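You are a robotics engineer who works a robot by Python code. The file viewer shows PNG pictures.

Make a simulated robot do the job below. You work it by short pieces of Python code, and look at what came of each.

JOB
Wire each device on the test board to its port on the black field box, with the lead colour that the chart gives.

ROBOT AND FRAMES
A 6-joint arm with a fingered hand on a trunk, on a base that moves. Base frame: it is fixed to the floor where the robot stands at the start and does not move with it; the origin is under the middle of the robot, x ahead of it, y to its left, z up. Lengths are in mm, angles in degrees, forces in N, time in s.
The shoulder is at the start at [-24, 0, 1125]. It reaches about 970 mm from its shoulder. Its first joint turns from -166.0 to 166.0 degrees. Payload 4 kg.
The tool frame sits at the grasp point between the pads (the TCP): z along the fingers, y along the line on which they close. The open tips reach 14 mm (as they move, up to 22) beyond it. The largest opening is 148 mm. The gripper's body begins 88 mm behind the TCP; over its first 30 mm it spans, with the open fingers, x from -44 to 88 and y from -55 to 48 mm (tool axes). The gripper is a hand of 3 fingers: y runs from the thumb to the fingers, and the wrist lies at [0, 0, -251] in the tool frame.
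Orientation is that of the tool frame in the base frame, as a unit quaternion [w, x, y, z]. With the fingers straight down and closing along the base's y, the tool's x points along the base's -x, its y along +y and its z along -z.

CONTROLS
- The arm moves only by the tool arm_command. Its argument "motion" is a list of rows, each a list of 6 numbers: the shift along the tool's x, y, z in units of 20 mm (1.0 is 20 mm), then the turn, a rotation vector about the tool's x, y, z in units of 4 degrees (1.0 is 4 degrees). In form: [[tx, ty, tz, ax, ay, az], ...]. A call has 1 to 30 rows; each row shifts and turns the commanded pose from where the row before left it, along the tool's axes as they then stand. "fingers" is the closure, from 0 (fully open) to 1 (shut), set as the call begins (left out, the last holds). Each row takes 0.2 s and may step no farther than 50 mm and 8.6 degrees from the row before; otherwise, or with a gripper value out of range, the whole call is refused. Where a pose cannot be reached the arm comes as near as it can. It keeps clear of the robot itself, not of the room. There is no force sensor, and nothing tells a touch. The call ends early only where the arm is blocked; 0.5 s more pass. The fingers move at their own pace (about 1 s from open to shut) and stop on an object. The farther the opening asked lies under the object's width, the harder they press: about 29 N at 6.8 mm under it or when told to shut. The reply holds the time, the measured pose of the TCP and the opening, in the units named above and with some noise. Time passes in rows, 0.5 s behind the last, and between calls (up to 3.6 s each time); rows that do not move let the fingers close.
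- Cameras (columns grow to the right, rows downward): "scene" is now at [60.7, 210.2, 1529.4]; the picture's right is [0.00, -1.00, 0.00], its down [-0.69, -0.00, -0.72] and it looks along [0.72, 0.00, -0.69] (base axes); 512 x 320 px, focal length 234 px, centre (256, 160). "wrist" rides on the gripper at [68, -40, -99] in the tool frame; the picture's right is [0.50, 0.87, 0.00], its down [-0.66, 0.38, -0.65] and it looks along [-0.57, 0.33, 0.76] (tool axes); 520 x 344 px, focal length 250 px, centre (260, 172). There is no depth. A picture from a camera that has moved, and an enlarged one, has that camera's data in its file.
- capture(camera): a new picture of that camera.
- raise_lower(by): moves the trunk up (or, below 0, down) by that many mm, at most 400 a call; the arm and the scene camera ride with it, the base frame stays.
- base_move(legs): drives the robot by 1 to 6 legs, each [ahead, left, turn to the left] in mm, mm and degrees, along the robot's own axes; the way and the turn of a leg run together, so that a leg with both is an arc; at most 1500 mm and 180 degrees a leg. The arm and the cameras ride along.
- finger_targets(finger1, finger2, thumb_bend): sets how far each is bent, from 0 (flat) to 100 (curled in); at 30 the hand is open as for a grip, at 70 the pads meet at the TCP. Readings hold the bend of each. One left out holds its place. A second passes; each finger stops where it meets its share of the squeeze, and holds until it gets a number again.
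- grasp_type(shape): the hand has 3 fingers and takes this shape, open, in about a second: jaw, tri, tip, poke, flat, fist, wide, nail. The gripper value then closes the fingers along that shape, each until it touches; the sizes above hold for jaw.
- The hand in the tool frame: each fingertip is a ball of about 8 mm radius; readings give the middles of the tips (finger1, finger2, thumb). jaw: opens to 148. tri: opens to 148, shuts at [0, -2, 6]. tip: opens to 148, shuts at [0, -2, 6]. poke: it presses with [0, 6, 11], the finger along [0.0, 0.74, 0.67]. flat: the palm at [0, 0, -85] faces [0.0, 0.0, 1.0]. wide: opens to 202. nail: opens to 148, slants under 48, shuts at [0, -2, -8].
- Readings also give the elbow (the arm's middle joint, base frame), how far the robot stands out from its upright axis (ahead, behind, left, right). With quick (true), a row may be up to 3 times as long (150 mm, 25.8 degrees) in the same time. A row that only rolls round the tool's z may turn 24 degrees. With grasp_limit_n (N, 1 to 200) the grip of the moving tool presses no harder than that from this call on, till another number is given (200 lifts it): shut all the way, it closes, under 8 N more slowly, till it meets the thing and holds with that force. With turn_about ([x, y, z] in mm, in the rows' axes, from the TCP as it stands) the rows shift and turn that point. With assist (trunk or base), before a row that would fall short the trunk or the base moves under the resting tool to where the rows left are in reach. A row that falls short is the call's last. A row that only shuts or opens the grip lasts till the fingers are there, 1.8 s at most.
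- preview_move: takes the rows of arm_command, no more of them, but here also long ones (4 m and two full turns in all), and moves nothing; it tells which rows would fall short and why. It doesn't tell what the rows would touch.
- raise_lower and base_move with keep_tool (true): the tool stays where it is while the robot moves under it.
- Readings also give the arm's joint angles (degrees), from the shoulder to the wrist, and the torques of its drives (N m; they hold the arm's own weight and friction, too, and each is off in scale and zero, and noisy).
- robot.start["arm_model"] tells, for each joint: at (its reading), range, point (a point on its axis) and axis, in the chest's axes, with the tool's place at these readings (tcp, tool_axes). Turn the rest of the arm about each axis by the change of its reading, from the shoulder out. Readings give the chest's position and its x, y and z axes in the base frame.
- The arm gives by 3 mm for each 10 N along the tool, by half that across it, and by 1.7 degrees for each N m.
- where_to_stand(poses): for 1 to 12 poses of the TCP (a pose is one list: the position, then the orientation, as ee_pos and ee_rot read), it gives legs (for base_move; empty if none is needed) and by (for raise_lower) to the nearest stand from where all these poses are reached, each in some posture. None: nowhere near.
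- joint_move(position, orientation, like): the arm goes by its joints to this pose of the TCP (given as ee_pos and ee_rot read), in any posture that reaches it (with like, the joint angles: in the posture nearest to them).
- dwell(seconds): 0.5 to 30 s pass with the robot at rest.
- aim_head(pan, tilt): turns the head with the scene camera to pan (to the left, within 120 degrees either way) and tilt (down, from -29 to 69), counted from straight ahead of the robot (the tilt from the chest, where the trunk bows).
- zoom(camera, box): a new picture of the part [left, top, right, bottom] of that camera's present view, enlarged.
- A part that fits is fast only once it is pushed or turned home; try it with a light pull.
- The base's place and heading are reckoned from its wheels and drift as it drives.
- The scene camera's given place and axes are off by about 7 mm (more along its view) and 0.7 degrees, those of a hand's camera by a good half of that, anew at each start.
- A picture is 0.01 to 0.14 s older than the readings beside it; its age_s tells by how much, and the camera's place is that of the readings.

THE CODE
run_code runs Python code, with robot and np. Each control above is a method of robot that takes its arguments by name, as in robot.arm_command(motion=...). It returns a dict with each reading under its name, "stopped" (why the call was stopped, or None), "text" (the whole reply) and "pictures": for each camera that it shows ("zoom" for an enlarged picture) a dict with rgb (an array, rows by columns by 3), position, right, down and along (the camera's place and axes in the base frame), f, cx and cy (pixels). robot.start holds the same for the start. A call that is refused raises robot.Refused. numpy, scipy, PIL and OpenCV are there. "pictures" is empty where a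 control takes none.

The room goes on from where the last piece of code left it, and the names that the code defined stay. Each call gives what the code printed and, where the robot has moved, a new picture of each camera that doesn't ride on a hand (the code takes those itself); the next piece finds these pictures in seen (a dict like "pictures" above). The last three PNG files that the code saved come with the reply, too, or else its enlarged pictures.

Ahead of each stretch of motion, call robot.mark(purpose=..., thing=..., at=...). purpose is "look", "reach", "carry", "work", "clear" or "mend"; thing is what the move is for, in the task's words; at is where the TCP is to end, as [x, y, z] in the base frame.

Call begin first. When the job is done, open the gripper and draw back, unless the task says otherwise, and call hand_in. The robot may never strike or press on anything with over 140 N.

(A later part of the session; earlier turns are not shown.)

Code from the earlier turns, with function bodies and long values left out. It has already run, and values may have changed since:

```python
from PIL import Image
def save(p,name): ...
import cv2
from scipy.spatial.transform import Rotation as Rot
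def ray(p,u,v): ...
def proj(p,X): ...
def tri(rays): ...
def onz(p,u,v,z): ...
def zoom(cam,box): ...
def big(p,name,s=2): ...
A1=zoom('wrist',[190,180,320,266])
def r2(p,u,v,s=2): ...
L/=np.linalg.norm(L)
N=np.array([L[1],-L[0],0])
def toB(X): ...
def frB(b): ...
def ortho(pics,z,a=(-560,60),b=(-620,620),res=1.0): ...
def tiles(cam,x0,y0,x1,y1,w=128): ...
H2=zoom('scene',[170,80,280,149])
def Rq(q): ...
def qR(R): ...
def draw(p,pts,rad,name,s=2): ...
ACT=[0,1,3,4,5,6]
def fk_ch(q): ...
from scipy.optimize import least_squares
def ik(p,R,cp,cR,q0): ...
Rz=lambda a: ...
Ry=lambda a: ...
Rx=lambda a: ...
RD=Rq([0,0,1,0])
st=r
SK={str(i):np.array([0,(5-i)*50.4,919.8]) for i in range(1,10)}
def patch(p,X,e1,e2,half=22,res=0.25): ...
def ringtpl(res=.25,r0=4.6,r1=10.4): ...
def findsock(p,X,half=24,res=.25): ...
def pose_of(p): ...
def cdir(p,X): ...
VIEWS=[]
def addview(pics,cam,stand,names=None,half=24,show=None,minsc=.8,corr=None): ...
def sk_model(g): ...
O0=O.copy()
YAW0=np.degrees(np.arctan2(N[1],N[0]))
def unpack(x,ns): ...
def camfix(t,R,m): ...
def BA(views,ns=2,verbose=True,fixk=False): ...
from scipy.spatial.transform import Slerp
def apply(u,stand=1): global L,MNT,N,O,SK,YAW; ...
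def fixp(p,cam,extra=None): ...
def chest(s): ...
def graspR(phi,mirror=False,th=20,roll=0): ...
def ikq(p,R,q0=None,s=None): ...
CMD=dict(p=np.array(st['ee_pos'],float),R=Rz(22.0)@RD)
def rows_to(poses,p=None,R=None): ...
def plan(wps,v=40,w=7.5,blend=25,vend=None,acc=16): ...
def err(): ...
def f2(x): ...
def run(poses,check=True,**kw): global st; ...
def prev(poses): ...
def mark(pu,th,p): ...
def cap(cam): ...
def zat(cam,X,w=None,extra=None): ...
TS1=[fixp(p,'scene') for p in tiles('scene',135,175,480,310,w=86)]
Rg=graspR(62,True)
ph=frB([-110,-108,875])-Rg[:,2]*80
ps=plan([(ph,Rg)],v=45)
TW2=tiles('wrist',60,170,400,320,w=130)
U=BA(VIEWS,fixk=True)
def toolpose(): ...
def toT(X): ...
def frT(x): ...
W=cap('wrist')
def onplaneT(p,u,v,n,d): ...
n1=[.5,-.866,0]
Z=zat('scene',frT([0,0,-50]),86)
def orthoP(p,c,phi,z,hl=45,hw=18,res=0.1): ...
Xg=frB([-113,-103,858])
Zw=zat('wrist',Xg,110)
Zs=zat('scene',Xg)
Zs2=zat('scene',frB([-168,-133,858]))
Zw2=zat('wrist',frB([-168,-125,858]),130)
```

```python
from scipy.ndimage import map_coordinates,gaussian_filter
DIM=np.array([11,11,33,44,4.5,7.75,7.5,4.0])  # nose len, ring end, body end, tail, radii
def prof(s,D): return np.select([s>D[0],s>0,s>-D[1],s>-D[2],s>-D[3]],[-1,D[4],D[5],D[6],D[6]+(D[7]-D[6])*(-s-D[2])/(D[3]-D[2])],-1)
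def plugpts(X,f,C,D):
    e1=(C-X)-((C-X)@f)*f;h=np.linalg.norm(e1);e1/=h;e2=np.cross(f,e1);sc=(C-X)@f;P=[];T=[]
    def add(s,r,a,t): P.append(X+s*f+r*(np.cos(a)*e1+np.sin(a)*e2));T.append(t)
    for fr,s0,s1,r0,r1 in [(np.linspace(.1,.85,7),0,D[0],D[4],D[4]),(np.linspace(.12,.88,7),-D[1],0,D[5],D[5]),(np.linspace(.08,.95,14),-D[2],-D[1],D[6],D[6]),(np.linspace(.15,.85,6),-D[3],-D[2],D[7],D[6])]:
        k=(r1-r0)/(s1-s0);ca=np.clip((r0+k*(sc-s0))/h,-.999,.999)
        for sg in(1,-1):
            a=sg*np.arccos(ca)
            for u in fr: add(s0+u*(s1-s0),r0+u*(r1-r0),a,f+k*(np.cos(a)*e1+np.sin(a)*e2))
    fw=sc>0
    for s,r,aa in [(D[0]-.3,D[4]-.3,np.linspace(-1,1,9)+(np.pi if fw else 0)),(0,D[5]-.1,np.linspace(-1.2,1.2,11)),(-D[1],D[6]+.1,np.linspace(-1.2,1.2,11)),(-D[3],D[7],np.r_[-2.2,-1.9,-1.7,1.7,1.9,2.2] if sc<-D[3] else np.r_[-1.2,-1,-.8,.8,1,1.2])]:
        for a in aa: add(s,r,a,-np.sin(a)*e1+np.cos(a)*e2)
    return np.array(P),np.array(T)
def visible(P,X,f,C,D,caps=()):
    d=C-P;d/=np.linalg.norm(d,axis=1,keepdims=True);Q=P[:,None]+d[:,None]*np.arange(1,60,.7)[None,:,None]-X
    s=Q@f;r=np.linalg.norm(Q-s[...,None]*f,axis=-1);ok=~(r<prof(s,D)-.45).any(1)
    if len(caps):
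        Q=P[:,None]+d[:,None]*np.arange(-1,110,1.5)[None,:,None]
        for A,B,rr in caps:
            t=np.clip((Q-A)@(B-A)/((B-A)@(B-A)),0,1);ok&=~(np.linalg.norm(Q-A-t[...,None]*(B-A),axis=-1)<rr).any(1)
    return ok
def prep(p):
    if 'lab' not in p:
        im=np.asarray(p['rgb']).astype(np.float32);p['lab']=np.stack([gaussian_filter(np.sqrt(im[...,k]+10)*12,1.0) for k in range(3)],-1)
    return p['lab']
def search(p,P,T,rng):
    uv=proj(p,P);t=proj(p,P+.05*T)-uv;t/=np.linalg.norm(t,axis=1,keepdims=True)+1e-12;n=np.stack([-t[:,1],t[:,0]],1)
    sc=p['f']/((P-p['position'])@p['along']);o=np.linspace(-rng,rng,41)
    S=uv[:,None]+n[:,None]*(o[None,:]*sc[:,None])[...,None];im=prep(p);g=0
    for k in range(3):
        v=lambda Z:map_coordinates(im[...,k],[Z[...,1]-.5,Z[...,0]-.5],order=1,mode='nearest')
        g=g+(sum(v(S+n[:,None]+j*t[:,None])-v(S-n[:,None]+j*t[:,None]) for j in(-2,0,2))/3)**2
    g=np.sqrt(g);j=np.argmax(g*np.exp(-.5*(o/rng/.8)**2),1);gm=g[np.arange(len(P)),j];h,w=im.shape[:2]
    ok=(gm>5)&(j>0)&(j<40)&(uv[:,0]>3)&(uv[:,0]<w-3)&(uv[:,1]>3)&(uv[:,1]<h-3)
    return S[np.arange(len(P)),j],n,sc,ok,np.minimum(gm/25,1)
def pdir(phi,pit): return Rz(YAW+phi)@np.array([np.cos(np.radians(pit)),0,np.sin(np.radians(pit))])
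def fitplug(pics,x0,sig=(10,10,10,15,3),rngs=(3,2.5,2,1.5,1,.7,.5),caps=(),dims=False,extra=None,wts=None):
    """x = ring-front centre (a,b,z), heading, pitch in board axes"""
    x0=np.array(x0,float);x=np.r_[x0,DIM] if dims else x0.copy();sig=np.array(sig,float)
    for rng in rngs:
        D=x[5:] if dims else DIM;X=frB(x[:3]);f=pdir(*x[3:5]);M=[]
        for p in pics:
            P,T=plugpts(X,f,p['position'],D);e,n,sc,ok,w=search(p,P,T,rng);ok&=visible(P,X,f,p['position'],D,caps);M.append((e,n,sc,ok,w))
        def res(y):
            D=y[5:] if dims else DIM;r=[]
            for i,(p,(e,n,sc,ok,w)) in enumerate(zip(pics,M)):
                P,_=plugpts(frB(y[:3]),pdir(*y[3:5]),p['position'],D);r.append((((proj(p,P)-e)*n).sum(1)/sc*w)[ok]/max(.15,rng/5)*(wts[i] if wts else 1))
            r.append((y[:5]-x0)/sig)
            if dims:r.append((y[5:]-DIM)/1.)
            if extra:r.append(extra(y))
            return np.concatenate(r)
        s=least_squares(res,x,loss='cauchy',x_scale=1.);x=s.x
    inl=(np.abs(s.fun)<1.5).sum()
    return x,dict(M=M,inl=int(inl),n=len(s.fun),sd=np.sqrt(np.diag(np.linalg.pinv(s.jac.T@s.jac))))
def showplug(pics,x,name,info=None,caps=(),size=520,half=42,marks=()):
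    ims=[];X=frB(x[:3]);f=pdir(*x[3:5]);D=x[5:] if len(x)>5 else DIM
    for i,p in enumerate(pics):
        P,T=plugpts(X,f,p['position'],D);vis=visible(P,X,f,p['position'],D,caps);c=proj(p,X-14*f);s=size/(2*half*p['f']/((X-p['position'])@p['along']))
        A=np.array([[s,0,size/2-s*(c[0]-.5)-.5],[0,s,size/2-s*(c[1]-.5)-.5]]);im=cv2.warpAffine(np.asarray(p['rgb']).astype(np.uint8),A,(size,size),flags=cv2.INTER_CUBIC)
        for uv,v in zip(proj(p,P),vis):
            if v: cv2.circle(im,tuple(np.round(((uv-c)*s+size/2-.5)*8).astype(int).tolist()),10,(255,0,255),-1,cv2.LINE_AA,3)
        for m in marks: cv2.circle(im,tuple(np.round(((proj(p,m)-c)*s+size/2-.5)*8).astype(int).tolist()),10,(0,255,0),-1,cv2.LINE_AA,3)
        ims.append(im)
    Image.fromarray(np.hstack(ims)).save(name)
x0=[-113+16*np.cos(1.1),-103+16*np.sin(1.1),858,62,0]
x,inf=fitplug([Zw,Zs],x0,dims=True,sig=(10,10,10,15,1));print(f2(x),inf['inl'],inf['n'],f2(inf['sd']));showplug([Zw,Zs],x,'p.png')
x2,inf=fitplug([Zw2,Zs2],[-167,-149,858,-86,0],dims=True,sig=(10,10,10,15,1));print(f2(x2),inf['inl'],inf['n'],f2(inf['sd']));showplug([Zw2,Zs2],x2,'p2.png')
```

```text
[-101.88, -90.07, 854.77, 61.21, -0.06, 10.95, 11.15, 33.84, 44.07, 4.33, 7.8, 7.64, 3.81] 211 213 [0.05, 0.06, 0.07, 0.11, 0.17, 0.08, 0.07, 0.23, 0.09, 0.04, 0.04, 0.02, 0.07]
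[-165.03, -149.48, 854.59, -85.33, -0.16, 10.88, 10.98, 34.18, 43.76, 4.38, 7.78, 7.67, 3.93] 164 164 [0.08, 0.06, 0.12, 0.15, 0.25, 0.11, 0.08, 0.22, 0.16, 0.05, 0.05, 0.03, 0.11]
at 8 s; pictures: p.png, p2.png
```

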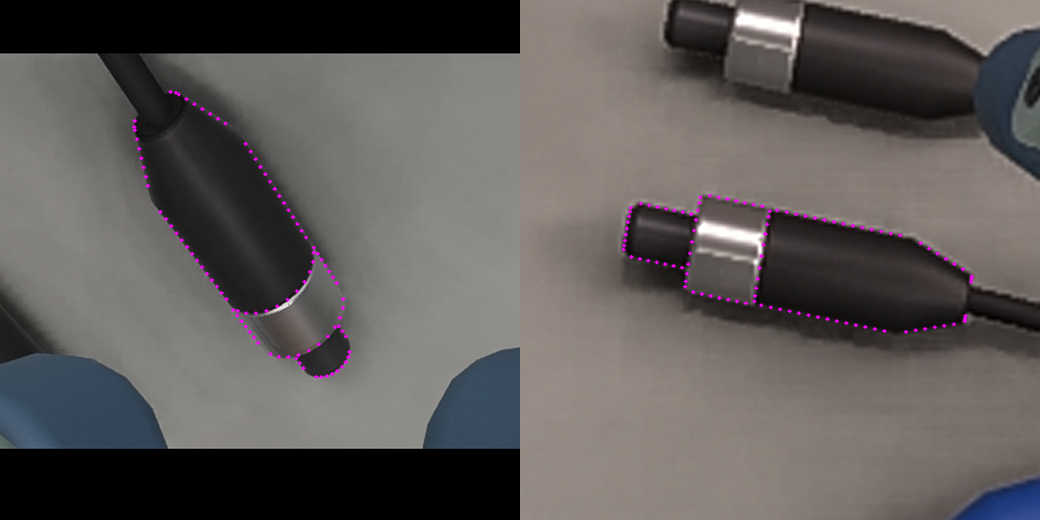

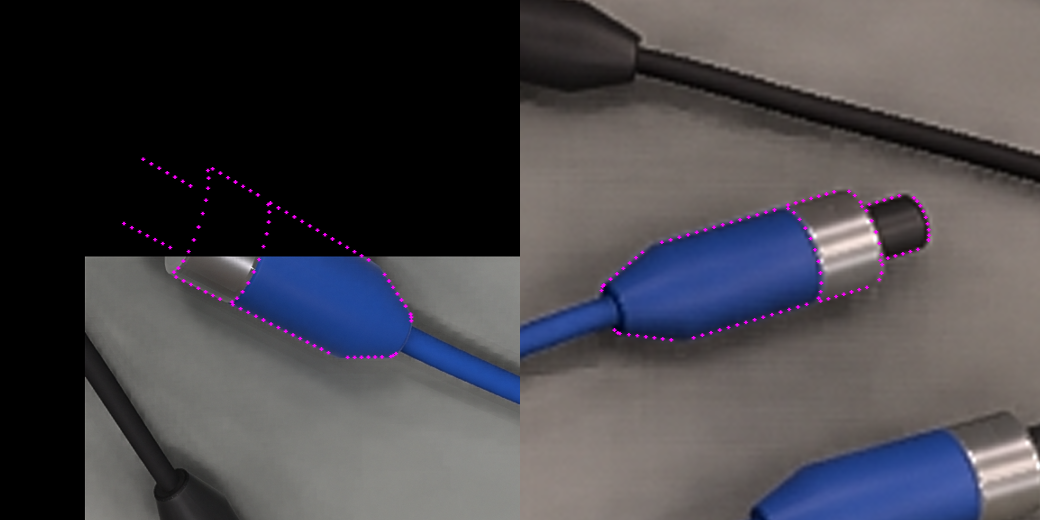

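```python
DIM=np.array([10.95,11.05,34,44,4.35,7.8,7.65,3.87]);ZP=854.7
TH=30
def rho(b): return 8+1.85*(70-b)
RAD=np.array([[.866,.5,0],[-.866,.5,0],[0,-1,0]])
def tipsT(b): return np.array([RAD[i]*rho(b[i])+[0,0,6] for i in range(3)])
def roles(m): return (0,1,2) if m else (2,1,0)   # lone, front, back
def shape(m,lone,front=70,back=68.4):
    b=[0,0,0];i,j,k=roles(m);b[i],b[j],b[k]=lone,front,back;return b
def setf(b):
    global st
    st=robot.finger_targets(**{k:float(v) for k,v in zip(('finger1','finger2','thumb_bend'),b) if v is not None});print('bend',st['bend'],'tips',st['fingertips'],st['stopped'] or '')
def grasp_pose(x,m,tips=None,sback=-31.5,gap=1.0,clear=0.4,th=None,yaw=3.5,roll=7):
    sg=1 if m else -1
    R=graspR(x[3]+sg*yaw,m,th or TH,-sg*roll);i,j,k=roles(m)
    T=(np.array(tips) if tips is not None else tipsT(shape(m,60)))@R.T
    f=pdir(x[3],0);l=pdir(x[3]+90,0);X=frB(x[:3])
    pb=X+sback*f-sg*(15.65+gap)*l;p=pb-T[k];p[2]=x[2]-7.7+8+clear-min(T[k][2],T[i][2])
    return p,R
def relplug(x,P):
    f=pdir(*x[3:5]);l=pdir(x[3]+90,0);return (np.asarray(P)-frB(x[:3]))@np.stack([f,l,np.cross(f,l)],1)
xp=np.array([-101.88,-90.07,854.7,61.21,0])
pg,Rg=grasp_pose(xp,True);print(relplug(xp,pg+tipsT(shape(True,60))@Rg.T))
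mark('reach','black lead, first plug',pg)
setf(shape(True,56))
run(plan([(pg+[0,0,22],Rg)],v=30))
W=cap('wrist');big(W,'w.png')
```

```text
[[-25.3  16.1   1.5]
 [-17.5 -13.3   8.7]
 [-31.5 -16.7   0.7]]
bend [56.0, 70.0, 68.0] tips [[30.1, 17.5, 5.6], [-8.3, 4.2, 5.7], [-0.6, -12.2, 5.7]] 
t 10.4 rows 5 at [-106.72, -118.08, 886.7] err [-0.48, 0.05, 0.1] [-0.27, 0.13, -0.31] q [21, 41, 93, 52, 42, -158]
at 10 s; pictures: scene, w.png
```

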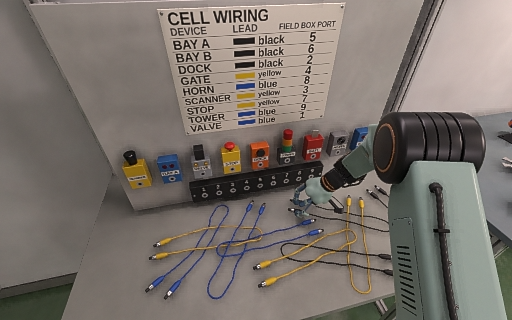

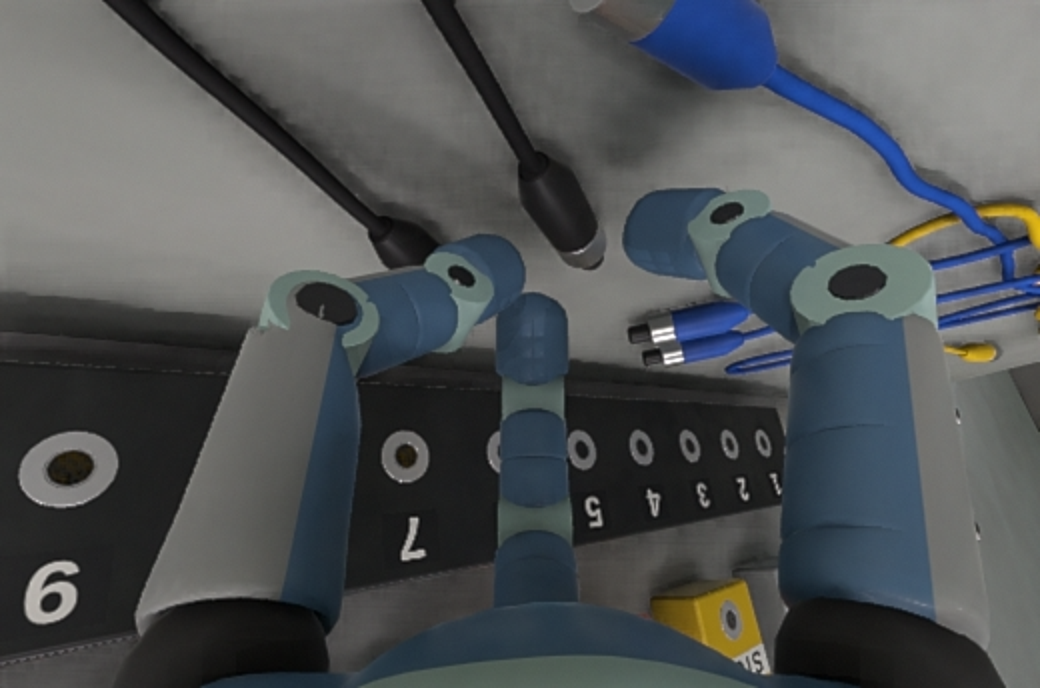

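```python
def wview(names=None,show='s.png',half=13,minsc=.85,w=110):
    W=cap('wrist');pics=[];ks=[];cp=fingercaps(1.5)
    for k in (names or SK):
        X=frB(SK[k]);d=X-W['position']
        if d@W['along']<30: continue
        u,v=proj(W,X);dist=np.linalg.norm(d)
        if not(8<u<512 and 8<v<336) or d@N/dist<.3: continue
        ring=X+6.5*(np.outer(np.cos(np.arange(6)*1.047),L)+np.outer(np.sin(np.arange(6)*1.047),[0,0,1]))
        if not visible(ring,np.zeros(3),N,W['position'],DIM,cp).all(): continue
        if v>290 and 90<u<450 and not(150<u<215 or 320<u<390): continue
        ww=min(max(87,60*250/(d@W['along'])*1.5),300);h=ww*344/520
        x0=min(max(u-ww/2,0),520-ww);y0=min(max(v-h/2,0),344-h);pics.append(zoom('wrist',[x0,y0,x0+ww,y0+h]));ks.append(k)
    if not ks: return {}
    ob=addview(pics,'wrist',STAND,names=ks,half=half,show=show,minsc=minsc,corr=lambda p:fixp(p,'wrist'))
    if not ob: VIEWS.pop()
    return ob
STAND=1
def fingerj(tip,i):
    r=np.array(tip)@RAD[i];k=(r-8)/74
    return [RAD[i]*37+[0,0,-88],RAD[i]*np.interp(r,[8,23,82],[46,52,66])+[0,0,np.interp(r,[8,23,82],[-35,-38,-44])],RAD[i]*np.interp(r,[8,23,82],[23,35,77])+[0,0,np.interp(r,[8,23,82],[-8,-10,-14])],np.array(tip,float)]
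def fingercaps(m=0):
    c=[]
    for i,t in enumerate(st['fingertips']):
        J=[frT(j) for j in fingerj(t,i)];c+=[(J[0],J[1],13+m),(J[1],J[2],11.5+m),(J[2],J[3],10.5+m)]
    return c
ob=wview();print(list(ob))
U=BA(VIEWS,fixk=True);apply(U)
def refix(p,cam,ex=None): return fixp(p['raw'],cam,ex)
Zw3=zat('wrist',Xg,120,U['v'][-1])
pics=[refix(Zw,'wrist',U['v'][-2]),refix(Zs,'scene',U['v'][3]),Zw3]
x,inf=fitplug(pics,xp,sig=(10,10,10,15,1));print(f2(x),inf['inl'],inf['n']);showplug(pics,x,'p.png',size=400)
for p in pics:
    y,inf=fitplug([p],x,sig=(10,10,10,15,.3),rngs=(1.5,1,.7,.5));print(f2(y))
print(relplug(x,frT(st['fingertips'])))
Z=zat('wrist',frT([5,5,6]),170);draw(Z,[frT(f) for f in st['fingertips']],8,'h2.png')
```

```text
['1', '2', '3', '4', '5', '7', '9', 'STOP']
wrist [-5.13, 3.13, -1.54, 0.19, -0.36, 0.14] +- [1.49, 1.42, 1.49, 0.07, 0.09, 0.1]
scene [5.04, -4.83, -1.07, 0.03, -0.56, -0.03] +- [0.87, 1.83, 1.27, 0.05, 0.11, 0.08]
g [52.11, 100.21, 903.56, 104.22, -0.14, 0.0] +- [0.1, 0.19, 1.49, 0.19, 0.14, 0.04]
b [[22.85, 0.34, -0.27], [22.21, 3.14, 0.01]] +- [[1.42, 1.86, 0.13], [1.28, 1.7, 0.12]]
k {'wrist': [-0.0, -0.0], 'scene': [0.0, -0.0]} rms [0.04, 0.02, 0.03, 0.02, 0.02, 0.11, 0.04] cost 17
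[-102.57, -90.52, 857.06, 61.24, 0.2] 277 291
[-102.18, -90.31, 856.43, 61.23, -0.16]
[-103.78, -89.85, 858.73, 61.45, 0.36]
[-102.71, -90.44, 857.1, 61.22, 0.25]
[[-24.5  25.9  20.7]
 [-15.9 -12.5  28. ]
 [-31.  -16.3  20.6]]
at 10 s; pictures: s.png, p.png, h2.png
```

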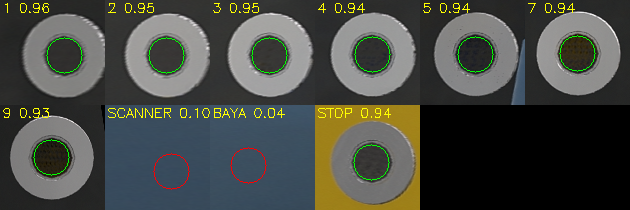

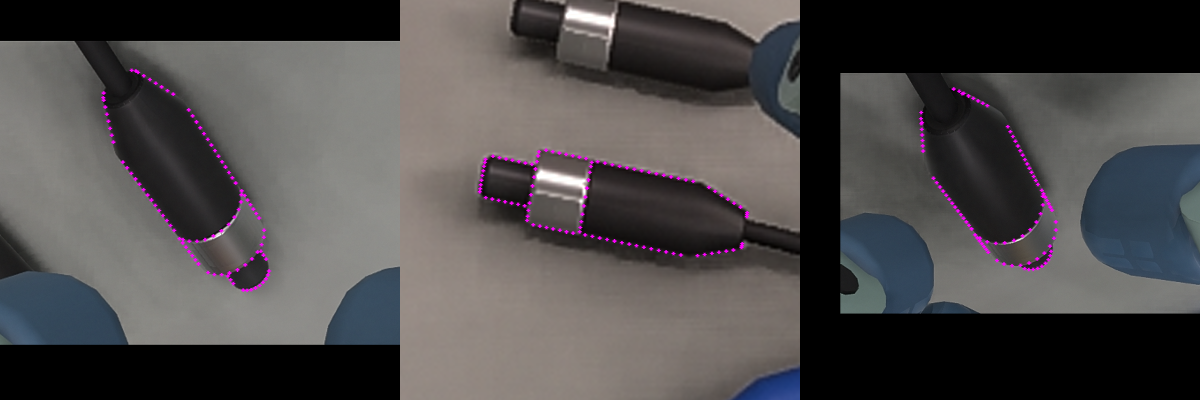

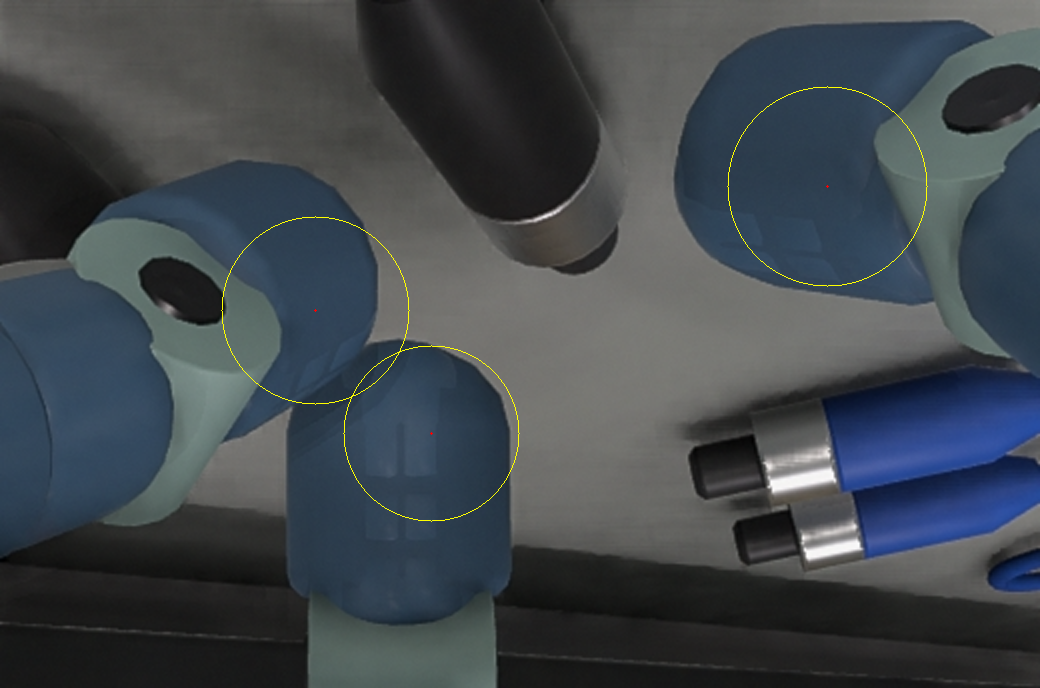

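```python
Zf=zoom('wrist',[210,140,330,219.4]);Zf2=zoom('wrist',[210,230,330,309.4])
def edges_row(p,v):
    im=np.asarray(p['rgb']).astype(float);g=np.linalg.norm(np.diff(gaussian_filter(im,(1.5,1,0))[v],axis=0),axis=1);return g
FC=[]
for p,vs in [(Zf,[150,170,260,280]),(Zf2,[40,60,150,180])]:
    for v in vs:
        g=edges_row(p,v);c=int((266.7-210)*520/120);a=np.argmax(g[c-95:c-50])+c-95+1;b=np.argmax(g[c+50:c+95])+c+50+1
        print(v,a,b,round(210+(a+b)/2*120/520,2),round((b-a)*120/520,1),round(g[a-1]),round(g[b-1]))
Image.fromarray(np.hstack([Zf['rgb'],Zf2['rgb']]).astype('uint8')).save('p.png')
p,R=toolpose();t,Rc=pose_of(Zf);print('nominal cam in tool',f2((t-p)@R),(R.T@Rc).round(4).tolist())
```

```text
150 164 322 266.08 36.5 8 30
170 164 322 266.08 36.5 12 11
260 179 312 266.65 30.7 45 53
280 179 312 266.65 30.7 52 59
40 173 321 267.0 34.2 22 36
60 172 322 267.0 34.6 18 36
150 169 331 267.69 37.4 38 49
180 169 332 267.81 37.6 27 50
nominal cam in tool [68.21, -40.62, -99.86] [[0.5003, -0.6549, -0.5664], [0.8659, 0.3778, 0.328], [-0.0008, -0.6545, 0.756]]
at 10 s; pictures: p.png
```

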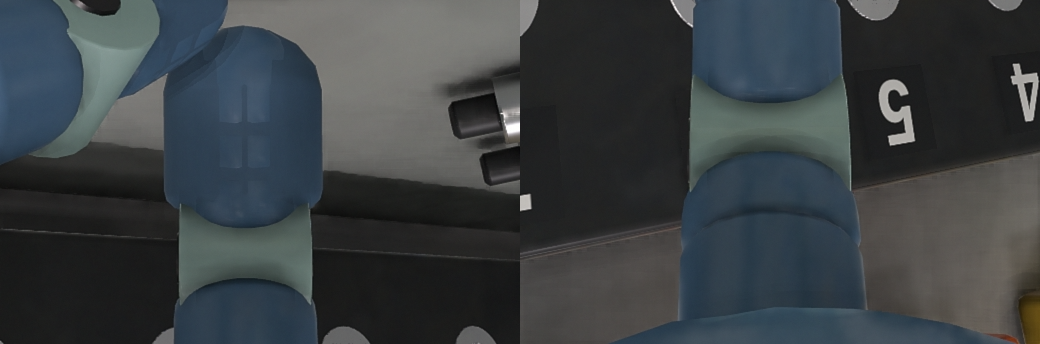

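```python
WPRI=np.array([-2.6,0,0,0,0,0.]);WSIG=np.array([.35,3,3,.4,.4,.4]);VS=np.array([.3,.3,.3,.04,.04,.04])
def BA(views,ns=2,verbose=True,fixk=True):
    x0=np.zeros(22+3*ns+6*len(views));x0[12:18]=[52,100,904,104,0,0]
    KS=[list(v['ob']) for v in views];OB=[np.array([v['ob'][k] for k in ks]) for v,ks in zip(views,KS)]
    def f(x,det=False):
        u=unpack(x,ns);sk=sk_model(u['g']);res=[];dd=[]
        for iv,v in enumerate(views):
            t,R=camfix(v['t'],v['R'],u[v['cam']]+u['v'][iv]);b=u['b'][v['stand']];Rb=Rz(YAW0+b[2])
            P=np.array([sk[k] for k in KS[iv]])@Rb.T+O0+Rz(YAW0)@np.r_[b[:2],0]
            c=(P-t)@R;e=(c[:,:2]/c[:,2:]-OB[iv])*c[:,2:];dd.append(e);res.append(e.ravel()/0.1)
        res+= [(u['wrist']-WPRI)/WSIG,u['scene']/[5,5,8,.7,.7,.7],(u['g']-x0[12:18])/[.005,.01,20,.02,.2,.05],u['b'].ravel()/40,x[18:22]/.001,(u['v']/VS).ravel()]
        return dd if det else np.concatenate(res)
    s=least_squares(f,x0,loss='soft_l1',x_scale='jac');u=unpack(s.x,ns)
    if verbose:
        sd=unpack(np.sqrt(np.diag(np.linalg.inv(s.jac.T@s.jac))),ns)
        for k in ('wrist','scene','b'): print(k,f2(u[k]),'+-',f2(sd[k]))
        print('z',f2(u['g'][2]),f2(sd['g'][2]),'rms',[round(float(np.sqrt((e**2).mean())),2) for e in f(s.x,True)][-6:],'cost',round(s.cost),'last',f2(u['v'][-1]))
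    return u
U=BA(VIEWS);apply(U);print(np.round(U['v'],2).tolist())
pics=[refix(Zw,'wrist',U['v'][-2]),refix(Zs,'scene',U['v'][3]),refix(Zw3,'wrist',U['v'][-1])]
x,inf=fitplug(pics,xp,sig=(10,10,10,15,1));print(f2(x),inf['inl'],inf['n'])
for p in pics:
    y,inf=fitplug([p],x,sig=(10,10,10,15,.3),rngs=(1.5,1,.7,.5));print(f2(y))
print(relplug(x,frT(st['fingertips'])))
draw(refix(Z,'wrist'),[frT(f) for f in st['fingertips']],8,'h2.png')
Z2=zat('scene',frT([0,0,-10]),50);draw(Z2,[frT(f) for f in st['fingertips']],8,'h3.png')
```

```text
wrist [-2.86, 3.12, -1.03, 0.21, -0.34, 0.11] +- [0.44, 1.36, 1.27, 0.06, 0.08, 0.09]
scene [4.33, -3.83, -0.93, 0.02, -0.59, -0.07] +- [0.76, 1.54, 0.93, 0.05, 0.09, 0.07]
b [[21.38, 1.87, -0.22], [20.52, 4.94, 0.05]] +- [[0.97, 1.36, 0.11], [0.84, 1.08, 0.11]]
z 903.85 1.46 rms [0.02, 0.03, 0.02, 0.02, 0.09, 0.03] cost 20 last [-0.04, 0.18, -0.22, -0.03, 0.11, 0.03]
[[-0.3, 0.12, -0.45, -0.04, -0.06, -0.03], [-0.16, -0.03, 0.33, 0.01, -0.01, -0.01], [0.13, 0.05, -0.31, -0.02, -0.01, -0.0], [0.04, -0.03, -0.01, 0.01, 0.01, 0.01], [0.03, -0.26, 1.11, 0.05, 0.0, 0.02], [0.06, -0.05, 0.14, 0.03, -0.01, -0.02], [-0.04, 0.18, -0.22, -0.03, 0.11, 0.03]]
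[-102.28, -90.32, 857.42, 61.21, 0.08] 282 290
[-101.64, -89.84, 856.5, 61.23, -0.2]
[-102.43, -90.23, 857.61, 61.38, 0.25]
[-102.24, -90.06, 857.33, 61.22, 0.21]
[[-25.6  23.8  20.3]
 [-17.  -14.6  27.6]
 [-32.1 -18.4  20.2]]
at 10 s; pictures: h2.png, h3.png
```

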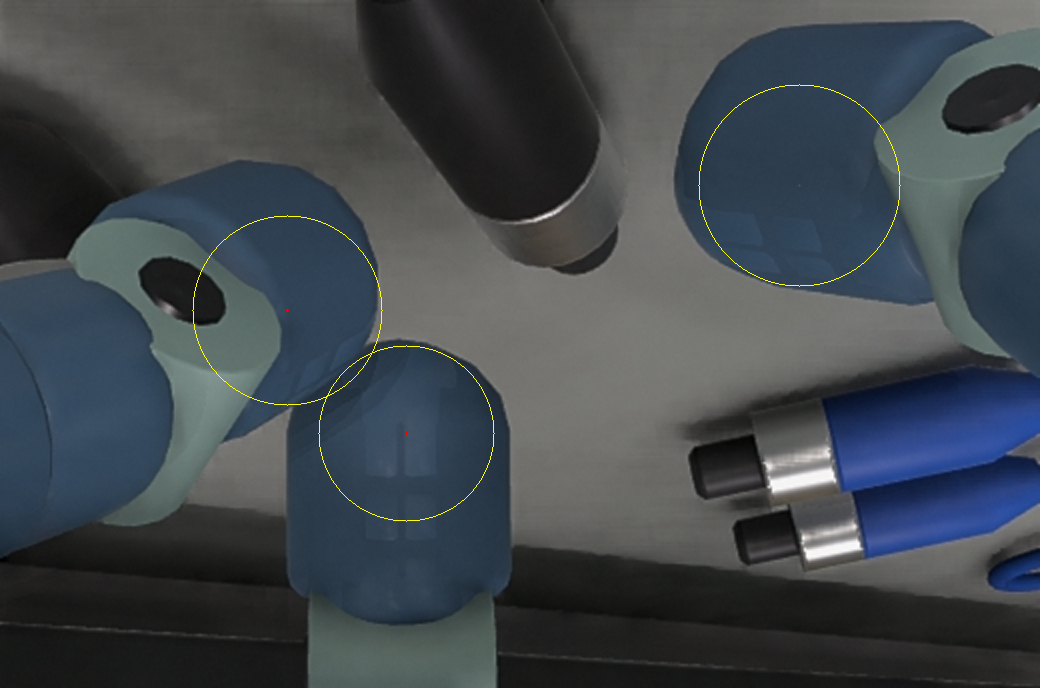

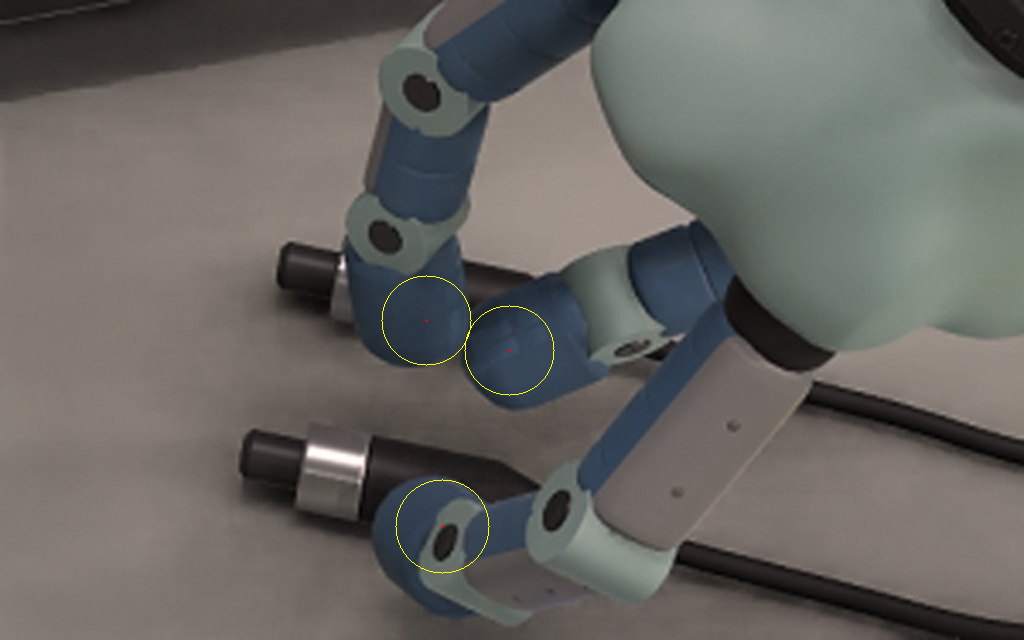

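```python
xp=x.copy();xp[4]=0;ZP=857.4
pg,Rg=grasp_pose(xp,True,tips=st['fingertips'],gap=1.2)
mark('reach','black lead, first plug',pg)
print(st['joint torques'])
run(plan([(pg+[0,0,14],Rg),(pg,Rg)],v=10,blend=5,acc=6));print(st['fingertips'],st['bend'],st['joint torques'])
print(relplug(xp,frT(st['fingertips'])))
Z=zat('wrist',frT([8,5,8]),150);Z2=zat('scene',frT([0,0,0]),60)
y,inf=fitplug([Z,Z2],xp,caps=fingercaps(),rngs=(2,1.5,1,.7,.5));print(f2(y),inf['inl'],inf['n']);showplug([Z,Z2],y,'p.png',caps=fingercaps())
```

```text
[1.4, -22.08, -0.98, -6.24, 0.32, 0.15, 0.09]
t 11.4 rows 3 at [-105.81, -118.12, 868.1] err [1.35, -0.87, 0.79] [-0.27, 0.13, -0.17] q [21, 43, 93, 54, 41, -160]
[[29.0, 17.9, 5.9], [-7.5, 3.6, 6.5], [0.1, -10.7, 5.2]] [56.0, 70.0, 68.0] [0.82, -18.87, -0.91, -5.39, -0.09, 0.0, 0.08]
[[-24.2  23.1   1.9]
 [-16.6 -14.7   9. ]
 [-31.2 -17.    2.3]]
[-102.43, -90.1, 857.08, 60.24, -0.02] 123 146
at 11 s; pictures: scene, p.png
```

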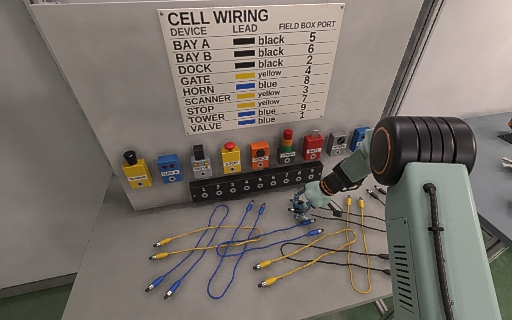

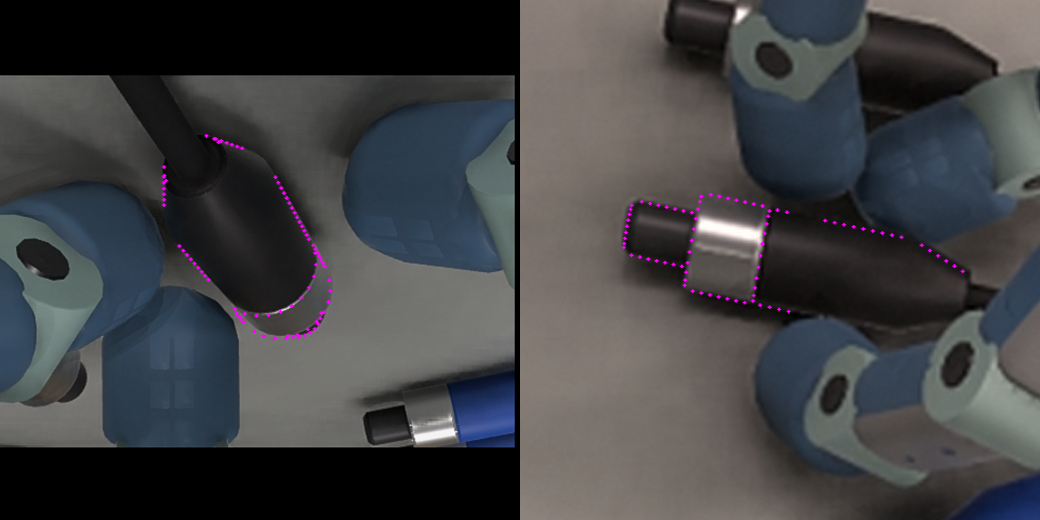

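```python
mark('reach','black lead, first plug',CMD['p'])
setf([70,None,None]);print(st['text'])
Z=zat('wrist',frT([8,5,8]),150);Z2=zat('scene',frT([0,0,0]),60)
y,inf=fitplug([Z,Z2],y,caps=fingercaps(),rngs=(3,2,1.5,1,.7,.5));print(f2(y),inf['inl'],inf['n']);showplug([Z,Z2],y,'p.png',caps=fingercaps())
print(relplug(y,frT(st['fingertips'])),err())
```

```text
bend [60.0, 70.0, 68.0] tips [[20.1, 12.8, 7.6], [-7.5, 3.6, 6.5], [0.9, -11.8, 6.7]] 
t: 12.3
ee_pos: [625.4, 231.8, 869.7]
ee_rot: [0.131, -0.237, 0.935, 0.228]
width: 18.1
shape: fingers
bend: [60.0, 70.0, 68.0]
fingertips: [[20.1, 12.8, 7.6], [-7.5, 3.6, 6.5], [0.9, -11.8, 6.7]]
joint angles: [20.7, 42.8, 0.0, 92.8, 53.5, 41.0, -159.7]
joint torques: [1.25, -17.9, -1.02, -4.9, -0.12, -0.5, 0.07]
elbow: [350.5, 114.3, 1334.6]
trunk travel left (down, up): [-275.0, 42.0]
robot x, y, heading: [64.2, 104.8, 22.0]
stands out: [601.0, 278.0, 353.0, 260.0]
chest position: [13.9, 86.6, 1130.6]
chest axes: [[0.9196, 0.3702, -0.1317], [-0.3735, 0.9276, -0.0001], [0.1221, 0.0493, 0.9913]]
head pan, tilt: [-13.9, 39.0]
[-100.41, -91.08, 856.89, 61.49, -0.46] 102 106
[[-22.7  15.    3.6]
 [-16.8 -12.5  11. ]
 [-31.8 -14.8   2.2]] (array([ 1.3, -0.7,  2.4]), array([-0.3,  0. , -0.2]))
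at 12 s; pictures: scene, p.png
```

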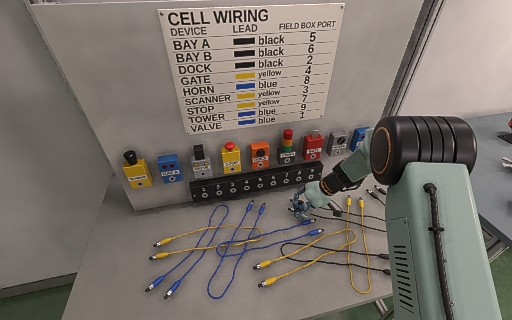

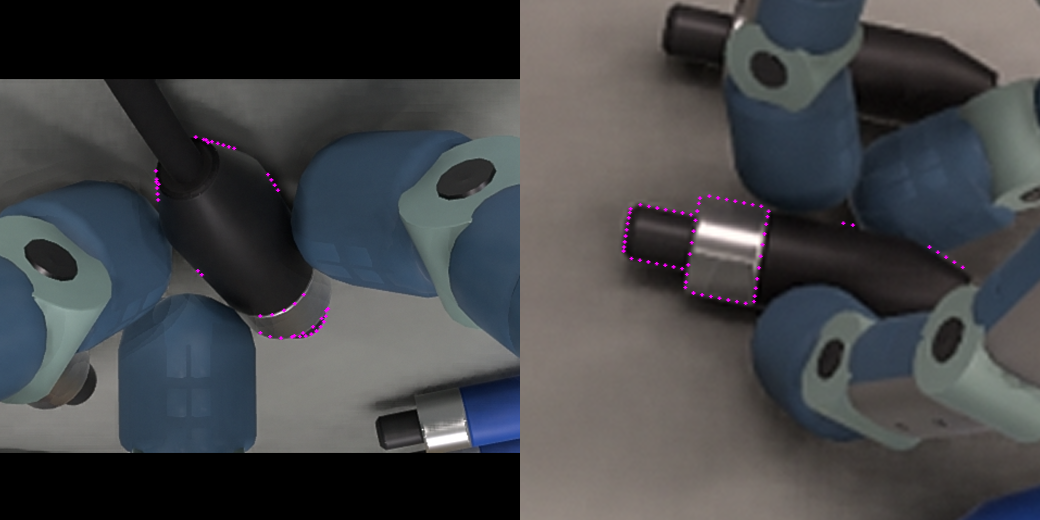

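```python
def plugT(x):
    p,R=toolpose();return (frB(x[:3])-p)@R,pdir(*x[3:5])@R
def plugB(h,p=None,R=None):
    if p is None:p,R=toolpose()
    X=p+R@h[0];f=(R@h[1])@Rz(YAW);return np.r_[toB(X),np.degrees(np.arctan2(f[1],f[0])),np.degrees(np.arcsin(f[2]))]
H=plugT(y);print(f2(H[0]),f2(H[1]))
mark('carry','black lead, first plug',pg+[0,0,45])
run(plan([(pg+[0,0,45],Rg)],v=20,acc=8));print(st['fingertips'],st['bend'],st['joint torques'])
Z=zat('wrist',frT([8,5,8]),150);Z2=zat('scene',frT([0,0,0]),60)
y0=plugB(H);y,inf=fitplug([Z,Z2],y0,sig=(5,5,5,15,15),caps=fingercaps(-1),rngs=(4,3,2,1.5,1,.7,.5));print(f2(y0),f2(y),inf['inl'],inf['n']);showplug([Z,Z2],y,'p.png',caps=fingercaps(-1))
print(relplug(y,frT(st['fingertips'])))
```

```text
[-1.5, 18.94, 23.49] [-0.47, 0.72, 0.51]
t 13.8 rows 5 at [-107.27, -117.21, 912.5] err [-0.11, 0.04, 0.19] [-0.17, 0.0, -0.18] q [21, 38, 93, 50, 44, -155]
[[21.4, 12.2, 8.2], [-7.5, 3.6, 6.5], [0.9, -11.8, 6.7]] [60.0, 70.0, 68.0] [0.8, -21.29, -1.02, -6.68, 0.23, 0.27, 0.11]
[-101.86, -90.36, 899.74, 61.51, -0.36] [-101.83, -90.32, 902.32, 62.58, 10.4] 69 79
[[-22.8  16.1   4.2]
 [-15.2 -12.2  11.5]
 [-31.6 -14.2   5.6]]
at 14 s; pictures: scene, p.png
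```

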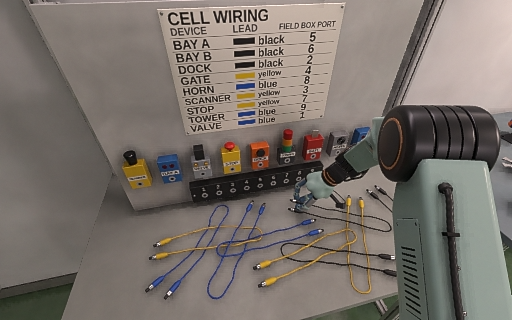

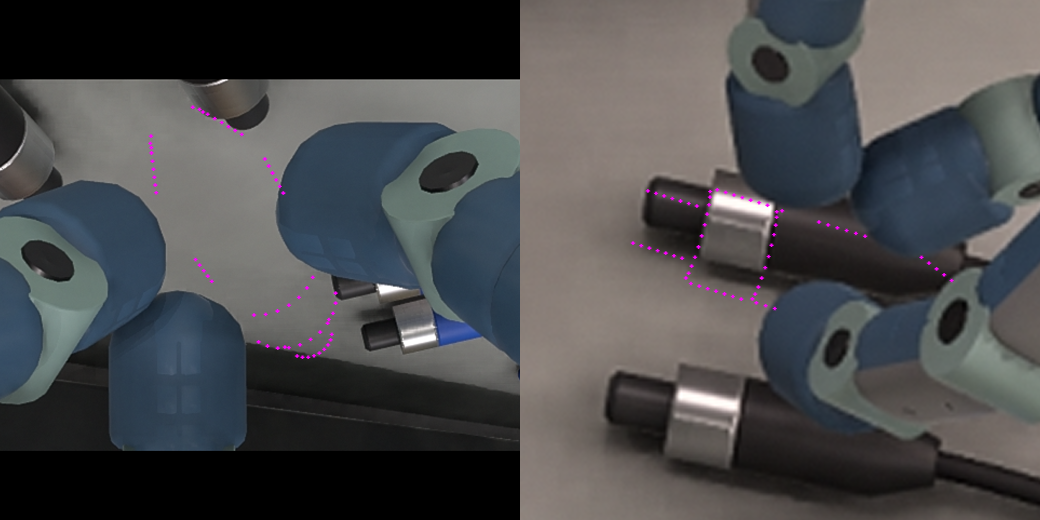

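```python
from scipy.spatial import ConvexHull
def slant(r,z=6): return np.interp(r,[8,23,35,82],[46,37,28,-14])
def thimble(tip,i,P,na=24,ne=9,back=10):
    R_,c,e0,h,pw,ds,rn=P[:7];tip=np.array(tip,float);r=tip@RAD[i];s=np.radians(slant(r)+ds)
    e=-RAD[i]*np.sin(s)+np.array([0,0,np.cos(s)]);n=-RAD[i]*np.cos(s)-np.array([0,0,np.sin(s)]);t=np.cross(e,n)
    ph=np.linspace(0,np.pi/2,ne);rr=np.r_[1,1,np.abs(np.cos(ph))**(2/pw)];ee=np.r_[-back,-back/2+e0/2,e0+h*np.sin(ph)**(2/pw)]
    a=np.arange(na)/na*2*np.pi
    return (tip+(-c+rn*rr[:,None,None]*np.cos(a)[None,:,None])*n+R_*rr[:,None,None]*np.sin(a)[None,:,None]*t+ee[:,None,None]*e).reshape(-1,3)
p_,R_=toolpose()
Zs_=zat('scene',frT([0,0,0]),60);Zw_=zat('wrist',frT([6,3,4]),170)
def tcam(p,pt,Rt):
    q=dict(p);q.update(position=(p['position']-pt)@Rt,right=p['right']@Rt,down=p['down']@Rt,along=p['along']@Rt);q.pop('lab',None);return q
tipsopen=[[71.3,40.1,6.3],[-71.0,40.5,6.1],[0.8,-82.1,5.8]]
p0=np.array([319.0,-133.4,1368.3])
SETS=[(tcam(Zw_,p_,R_),st['fingertips'],0,[0,1,2]),(tcam(Zs_,p_,R_),st['fingertips'],0,[0,1,2]),
      (tcam(fixp(H2,'scene',U['v'][2]),p0,RD),tipsopen,1,[0,1,2]),(tcam(fixp(A1,'wrist'),p0,RD),tipsopen,1,[1])]
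PT=np.array([10.3,2.3,0,8,2.5,0,10.5])
def showth(P,off,name):
    ims=[]
    for (p,tips,g,ii),io in zip(SETS,range(9)):
        im=np.asarray(p['rgb']).astype(np.uint8).copy()
        for i in ii:
            uv=proj(p,thimble(tips[i]+off[io][i],i,P,48,14));cv2.polylines(im,[np.round((uv[ConvexHull(uv).vertices]-.5)*8).astype(np.int32)],True,(255,255,0),1,cv2.LINE_AA,3)
        ims.append(cv2.copyMakeBorder(im,0,344-im.shape[0],0,520-im.shape[1],0))
    Image.fromarray(np.vstack([np.hstack(ims[:2]),np.hstack(ims[2:])])).save(name)
showth(PT,np.zeros((4,3,3)),'t.png')
```

```text
at 14 s; pictures: t.png
```

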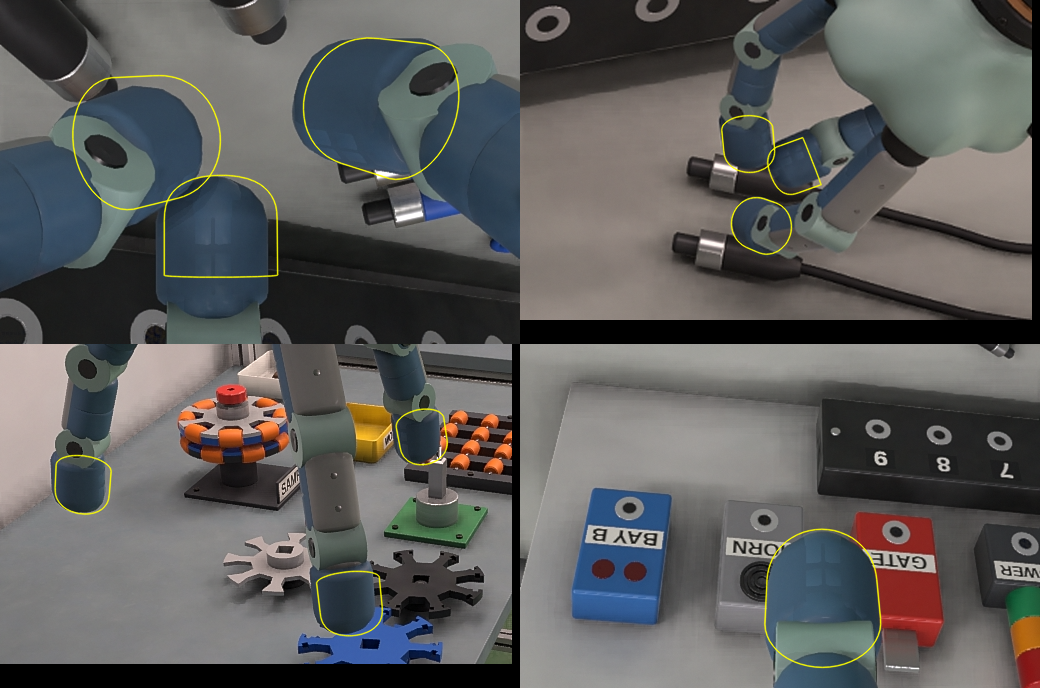

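```python
def unp(z):
    P=z[:7];fo=z[7:25].reshape(2,3,3);so=z[25:31].reshape(2,3)
    return P,np.array([fo[0],fo[0]+so[0],fo[1]+so[1],fo[1]])
z=np.r_[PT,np.zeros(24)];zs=np.r_[[1,1.5,3,3,.7,10,1],np.ones(18)*1.0,np.ones(6)*1.5];z0=z.copy()
NA,NE=48,14
for rng in (3,2.5,2,1.5,1,.8,.6):
    P,off=unp(z);M=[]
    for io,(p,tips,g,ii) in enumerate(SETS):
        for i in ii:
            V3=thimble(tips[i]+off[io][i],i,P,NA,NE);uv=proj(p,V3);hv=ConvexHull(uv).vertices
            T=V3[np.roll(hv,-1)]-V3[np.roll(hv,1)];keep=hv>=NA;hv=hv[keep];T=T[keep]/np.linalg.norm(T[keep],axis=1,keepdims=True)
            e,n,sc,ok,w=search(p,V3[hv],T,rng)
            c=uv.mean(0);sg=np.sign(((e-c)*n).sum(1))[:,None];im=np.asarray(p['rgb']).astype(float)
            col=lambda Z:np.stack([map_coordinates(im[...,k],[Z[:,1]-.5,Z[:,0]-.5],order=1,mode='nearest') for k in range(3)],1)
            ci=col(e-sg*n*sc[:,None]*.7);co=col(e+sg*n*sc[:,None]*.7)
            ok&=(ci[:,2]>1.25*ci[:,0])&(co[:,2]<1.15*co[:,0])&(co[:,1]<1.12*co[:,0])
            M.append((io,i,hv[ok],e[ok],n[ok],sc[ok]))
    def res(zz):
        P,off=unp(zz);r=[(zz-z0)/zs]
        for io,i,hv,e,n,sc in M:
            p,tips=SETS[io][:2];r.append(((proj(p,thimble(tips[i]+off[io][i],i,P,NA,NE)[hv])-e)*n).sum(1)/sc/max(.25,rng/4))
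        return np.concatenate(r)
    z=least_squares(res,z,loss='cauchy').x
PT,OFF=unp(z);print(f2(PT),OFF.round(1).tolist(),[len(m[2]) for m in M]);showth(PT,OFF,'t.png')
def contacts(x,p,R,tips):
    out=[]
    for i in range(3):
        Q=relplug(x,p+thimble(np.array(tips[i]),i,PT,72,24,back=14)@R.T);d=np.hypot(Q[:,1],Q[:,2])-7.65;k=np.argmin(d)
        out.append(dict(table=round(float(Q[:,2].min()+7.7),1),gap=round(float(d[k]),1),s=round(float(Q[k,0]),1),ang=round(float(np.degrees(np.arctan2(Q[k,2],abs(Q[k,1])))))))
    return out
xcl=np.array([-100.41,-91.08,857.2,61.49,0]);pcl=np.array([625.4,231.8,869.7]);Rcl=Rq([0.131,-0.237,0.935,0.228])
print(contacts(xcl,pcl,Rcl,np.array(st['fingertips'])+OFF[0]))
```

```text
[10.1, 2.23, -0.08, 7.92, 2.04, -4.09, 10.27] [[[-1.3, -2.1, 0.8], [-0.9, -1.6, 0.3], [-2.2, -1.3, -0.6]], [[-1.1, -0.9, 1.4], [-0.8, -0.4, 0.9], [-2.1, -0.1, 0.1]], [[-2.2, 0.8, 0.7], [-2.0, 0.7, 0.7], [-2.4, 0.8, 0.6]], [[-0.2, 0.2, -0.0], [0.0, 0.1, -0.0], [-0.4, 0.2, -0.1]]] [31, 28, 22, 27, 30, 40, 14, 38, 21, 32]
[{'table': -1.5, 'gap': -1.8, 's': -25.1, 'ang': 7}, {'table': 9.6, 'gap': 1.3, 's': -14.4, 'ang': 42}, {'table': -1.0, 'gap': 1.0, 's': -33.9, 'ang': 3}]
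at 14 s; pictures: t.png
```

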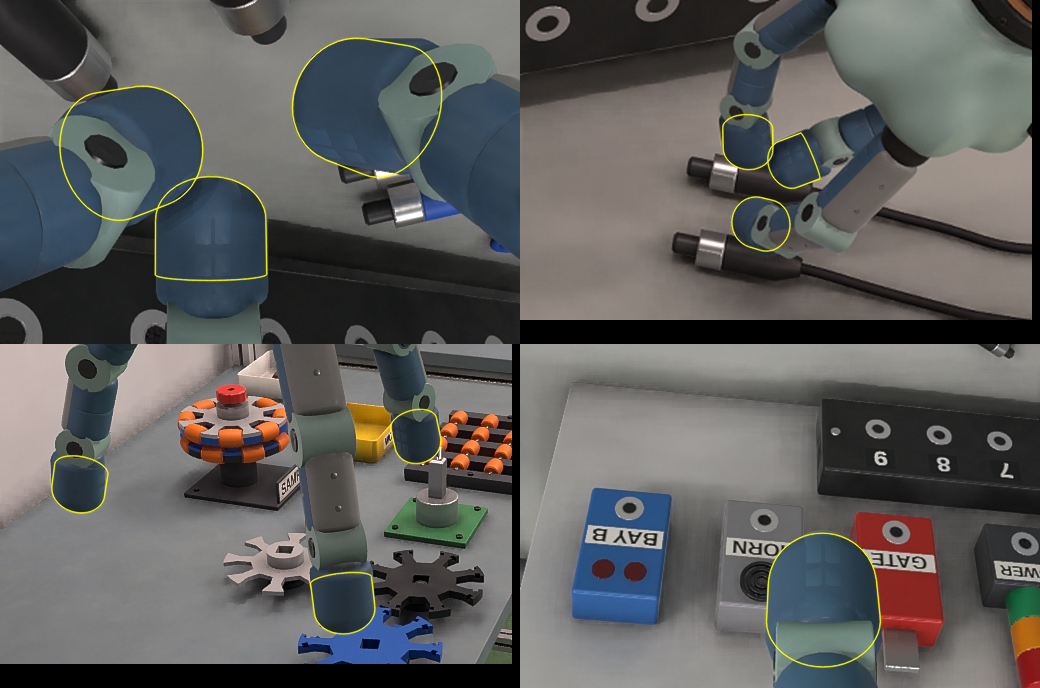

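```python
for k in range(3):
    Zf=zoom('wrist',[210,140,330,219.4]);o=[]
    for v in [150,170,260,280]:
        g=edges_row(Zf,v);c=int((266.7-210)*520/120);a=np.argmax(g[c-100:c-50])+c-100+1;b=np.argmax(g[c+45:c+95])+c+45+1;o.append((round(210+(a+b)/2*120/520,2),round((b-a)*120/520,1)))
    p,R=toolpose();t,Rc=pose_of(Zf);print(o,f2((t-p)@R),f2(np.degrees(Rot.from_matrix(R.T@Rc).as_rotvec())))
c=robot.capture(camera='wrist');print(c['text'])
print(f2(SETS[0][0]['position']),f2(SETS[3][0]['position']))
```

```text
[(np.float64(266.19), np.float64(36.7)), (np.float64(266.19), np.float64(36.7)), (np.float64(269.88), np.float64(37.2)), (np.float64(269.88), np.float64(37.2))] [66.74, -40.93, -99.3] [-37.08, -21.35, 57.31]
[(np.float64(266.19), np.float64(36.7)), (np.float64(266.19), np.float64(36.7)), (np.float64(269.88), np.float64(37.2)), (np.float64(269.88), np.float64(37.2))] [66.74, -40.93, -99.3] [-37.08, -21.35, 57.31]
[(np.float64(266.19), np.float64(36.7)), (np.float64(266.19), np.float64(36.7)), (np.float64(269.88), np.float64(37.2)), (np.float64(269.88), np.float64(37.2))] [66.74, -40.93, -99.3] [-37.08, -21.35, 57.31]
taken
[63.85, -42.56, -102.12] [64.41, -41.23, -103.01]
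at 14 s; pictures: 199_zoom.png, 200_zoom.png, 201_zoom.png
```

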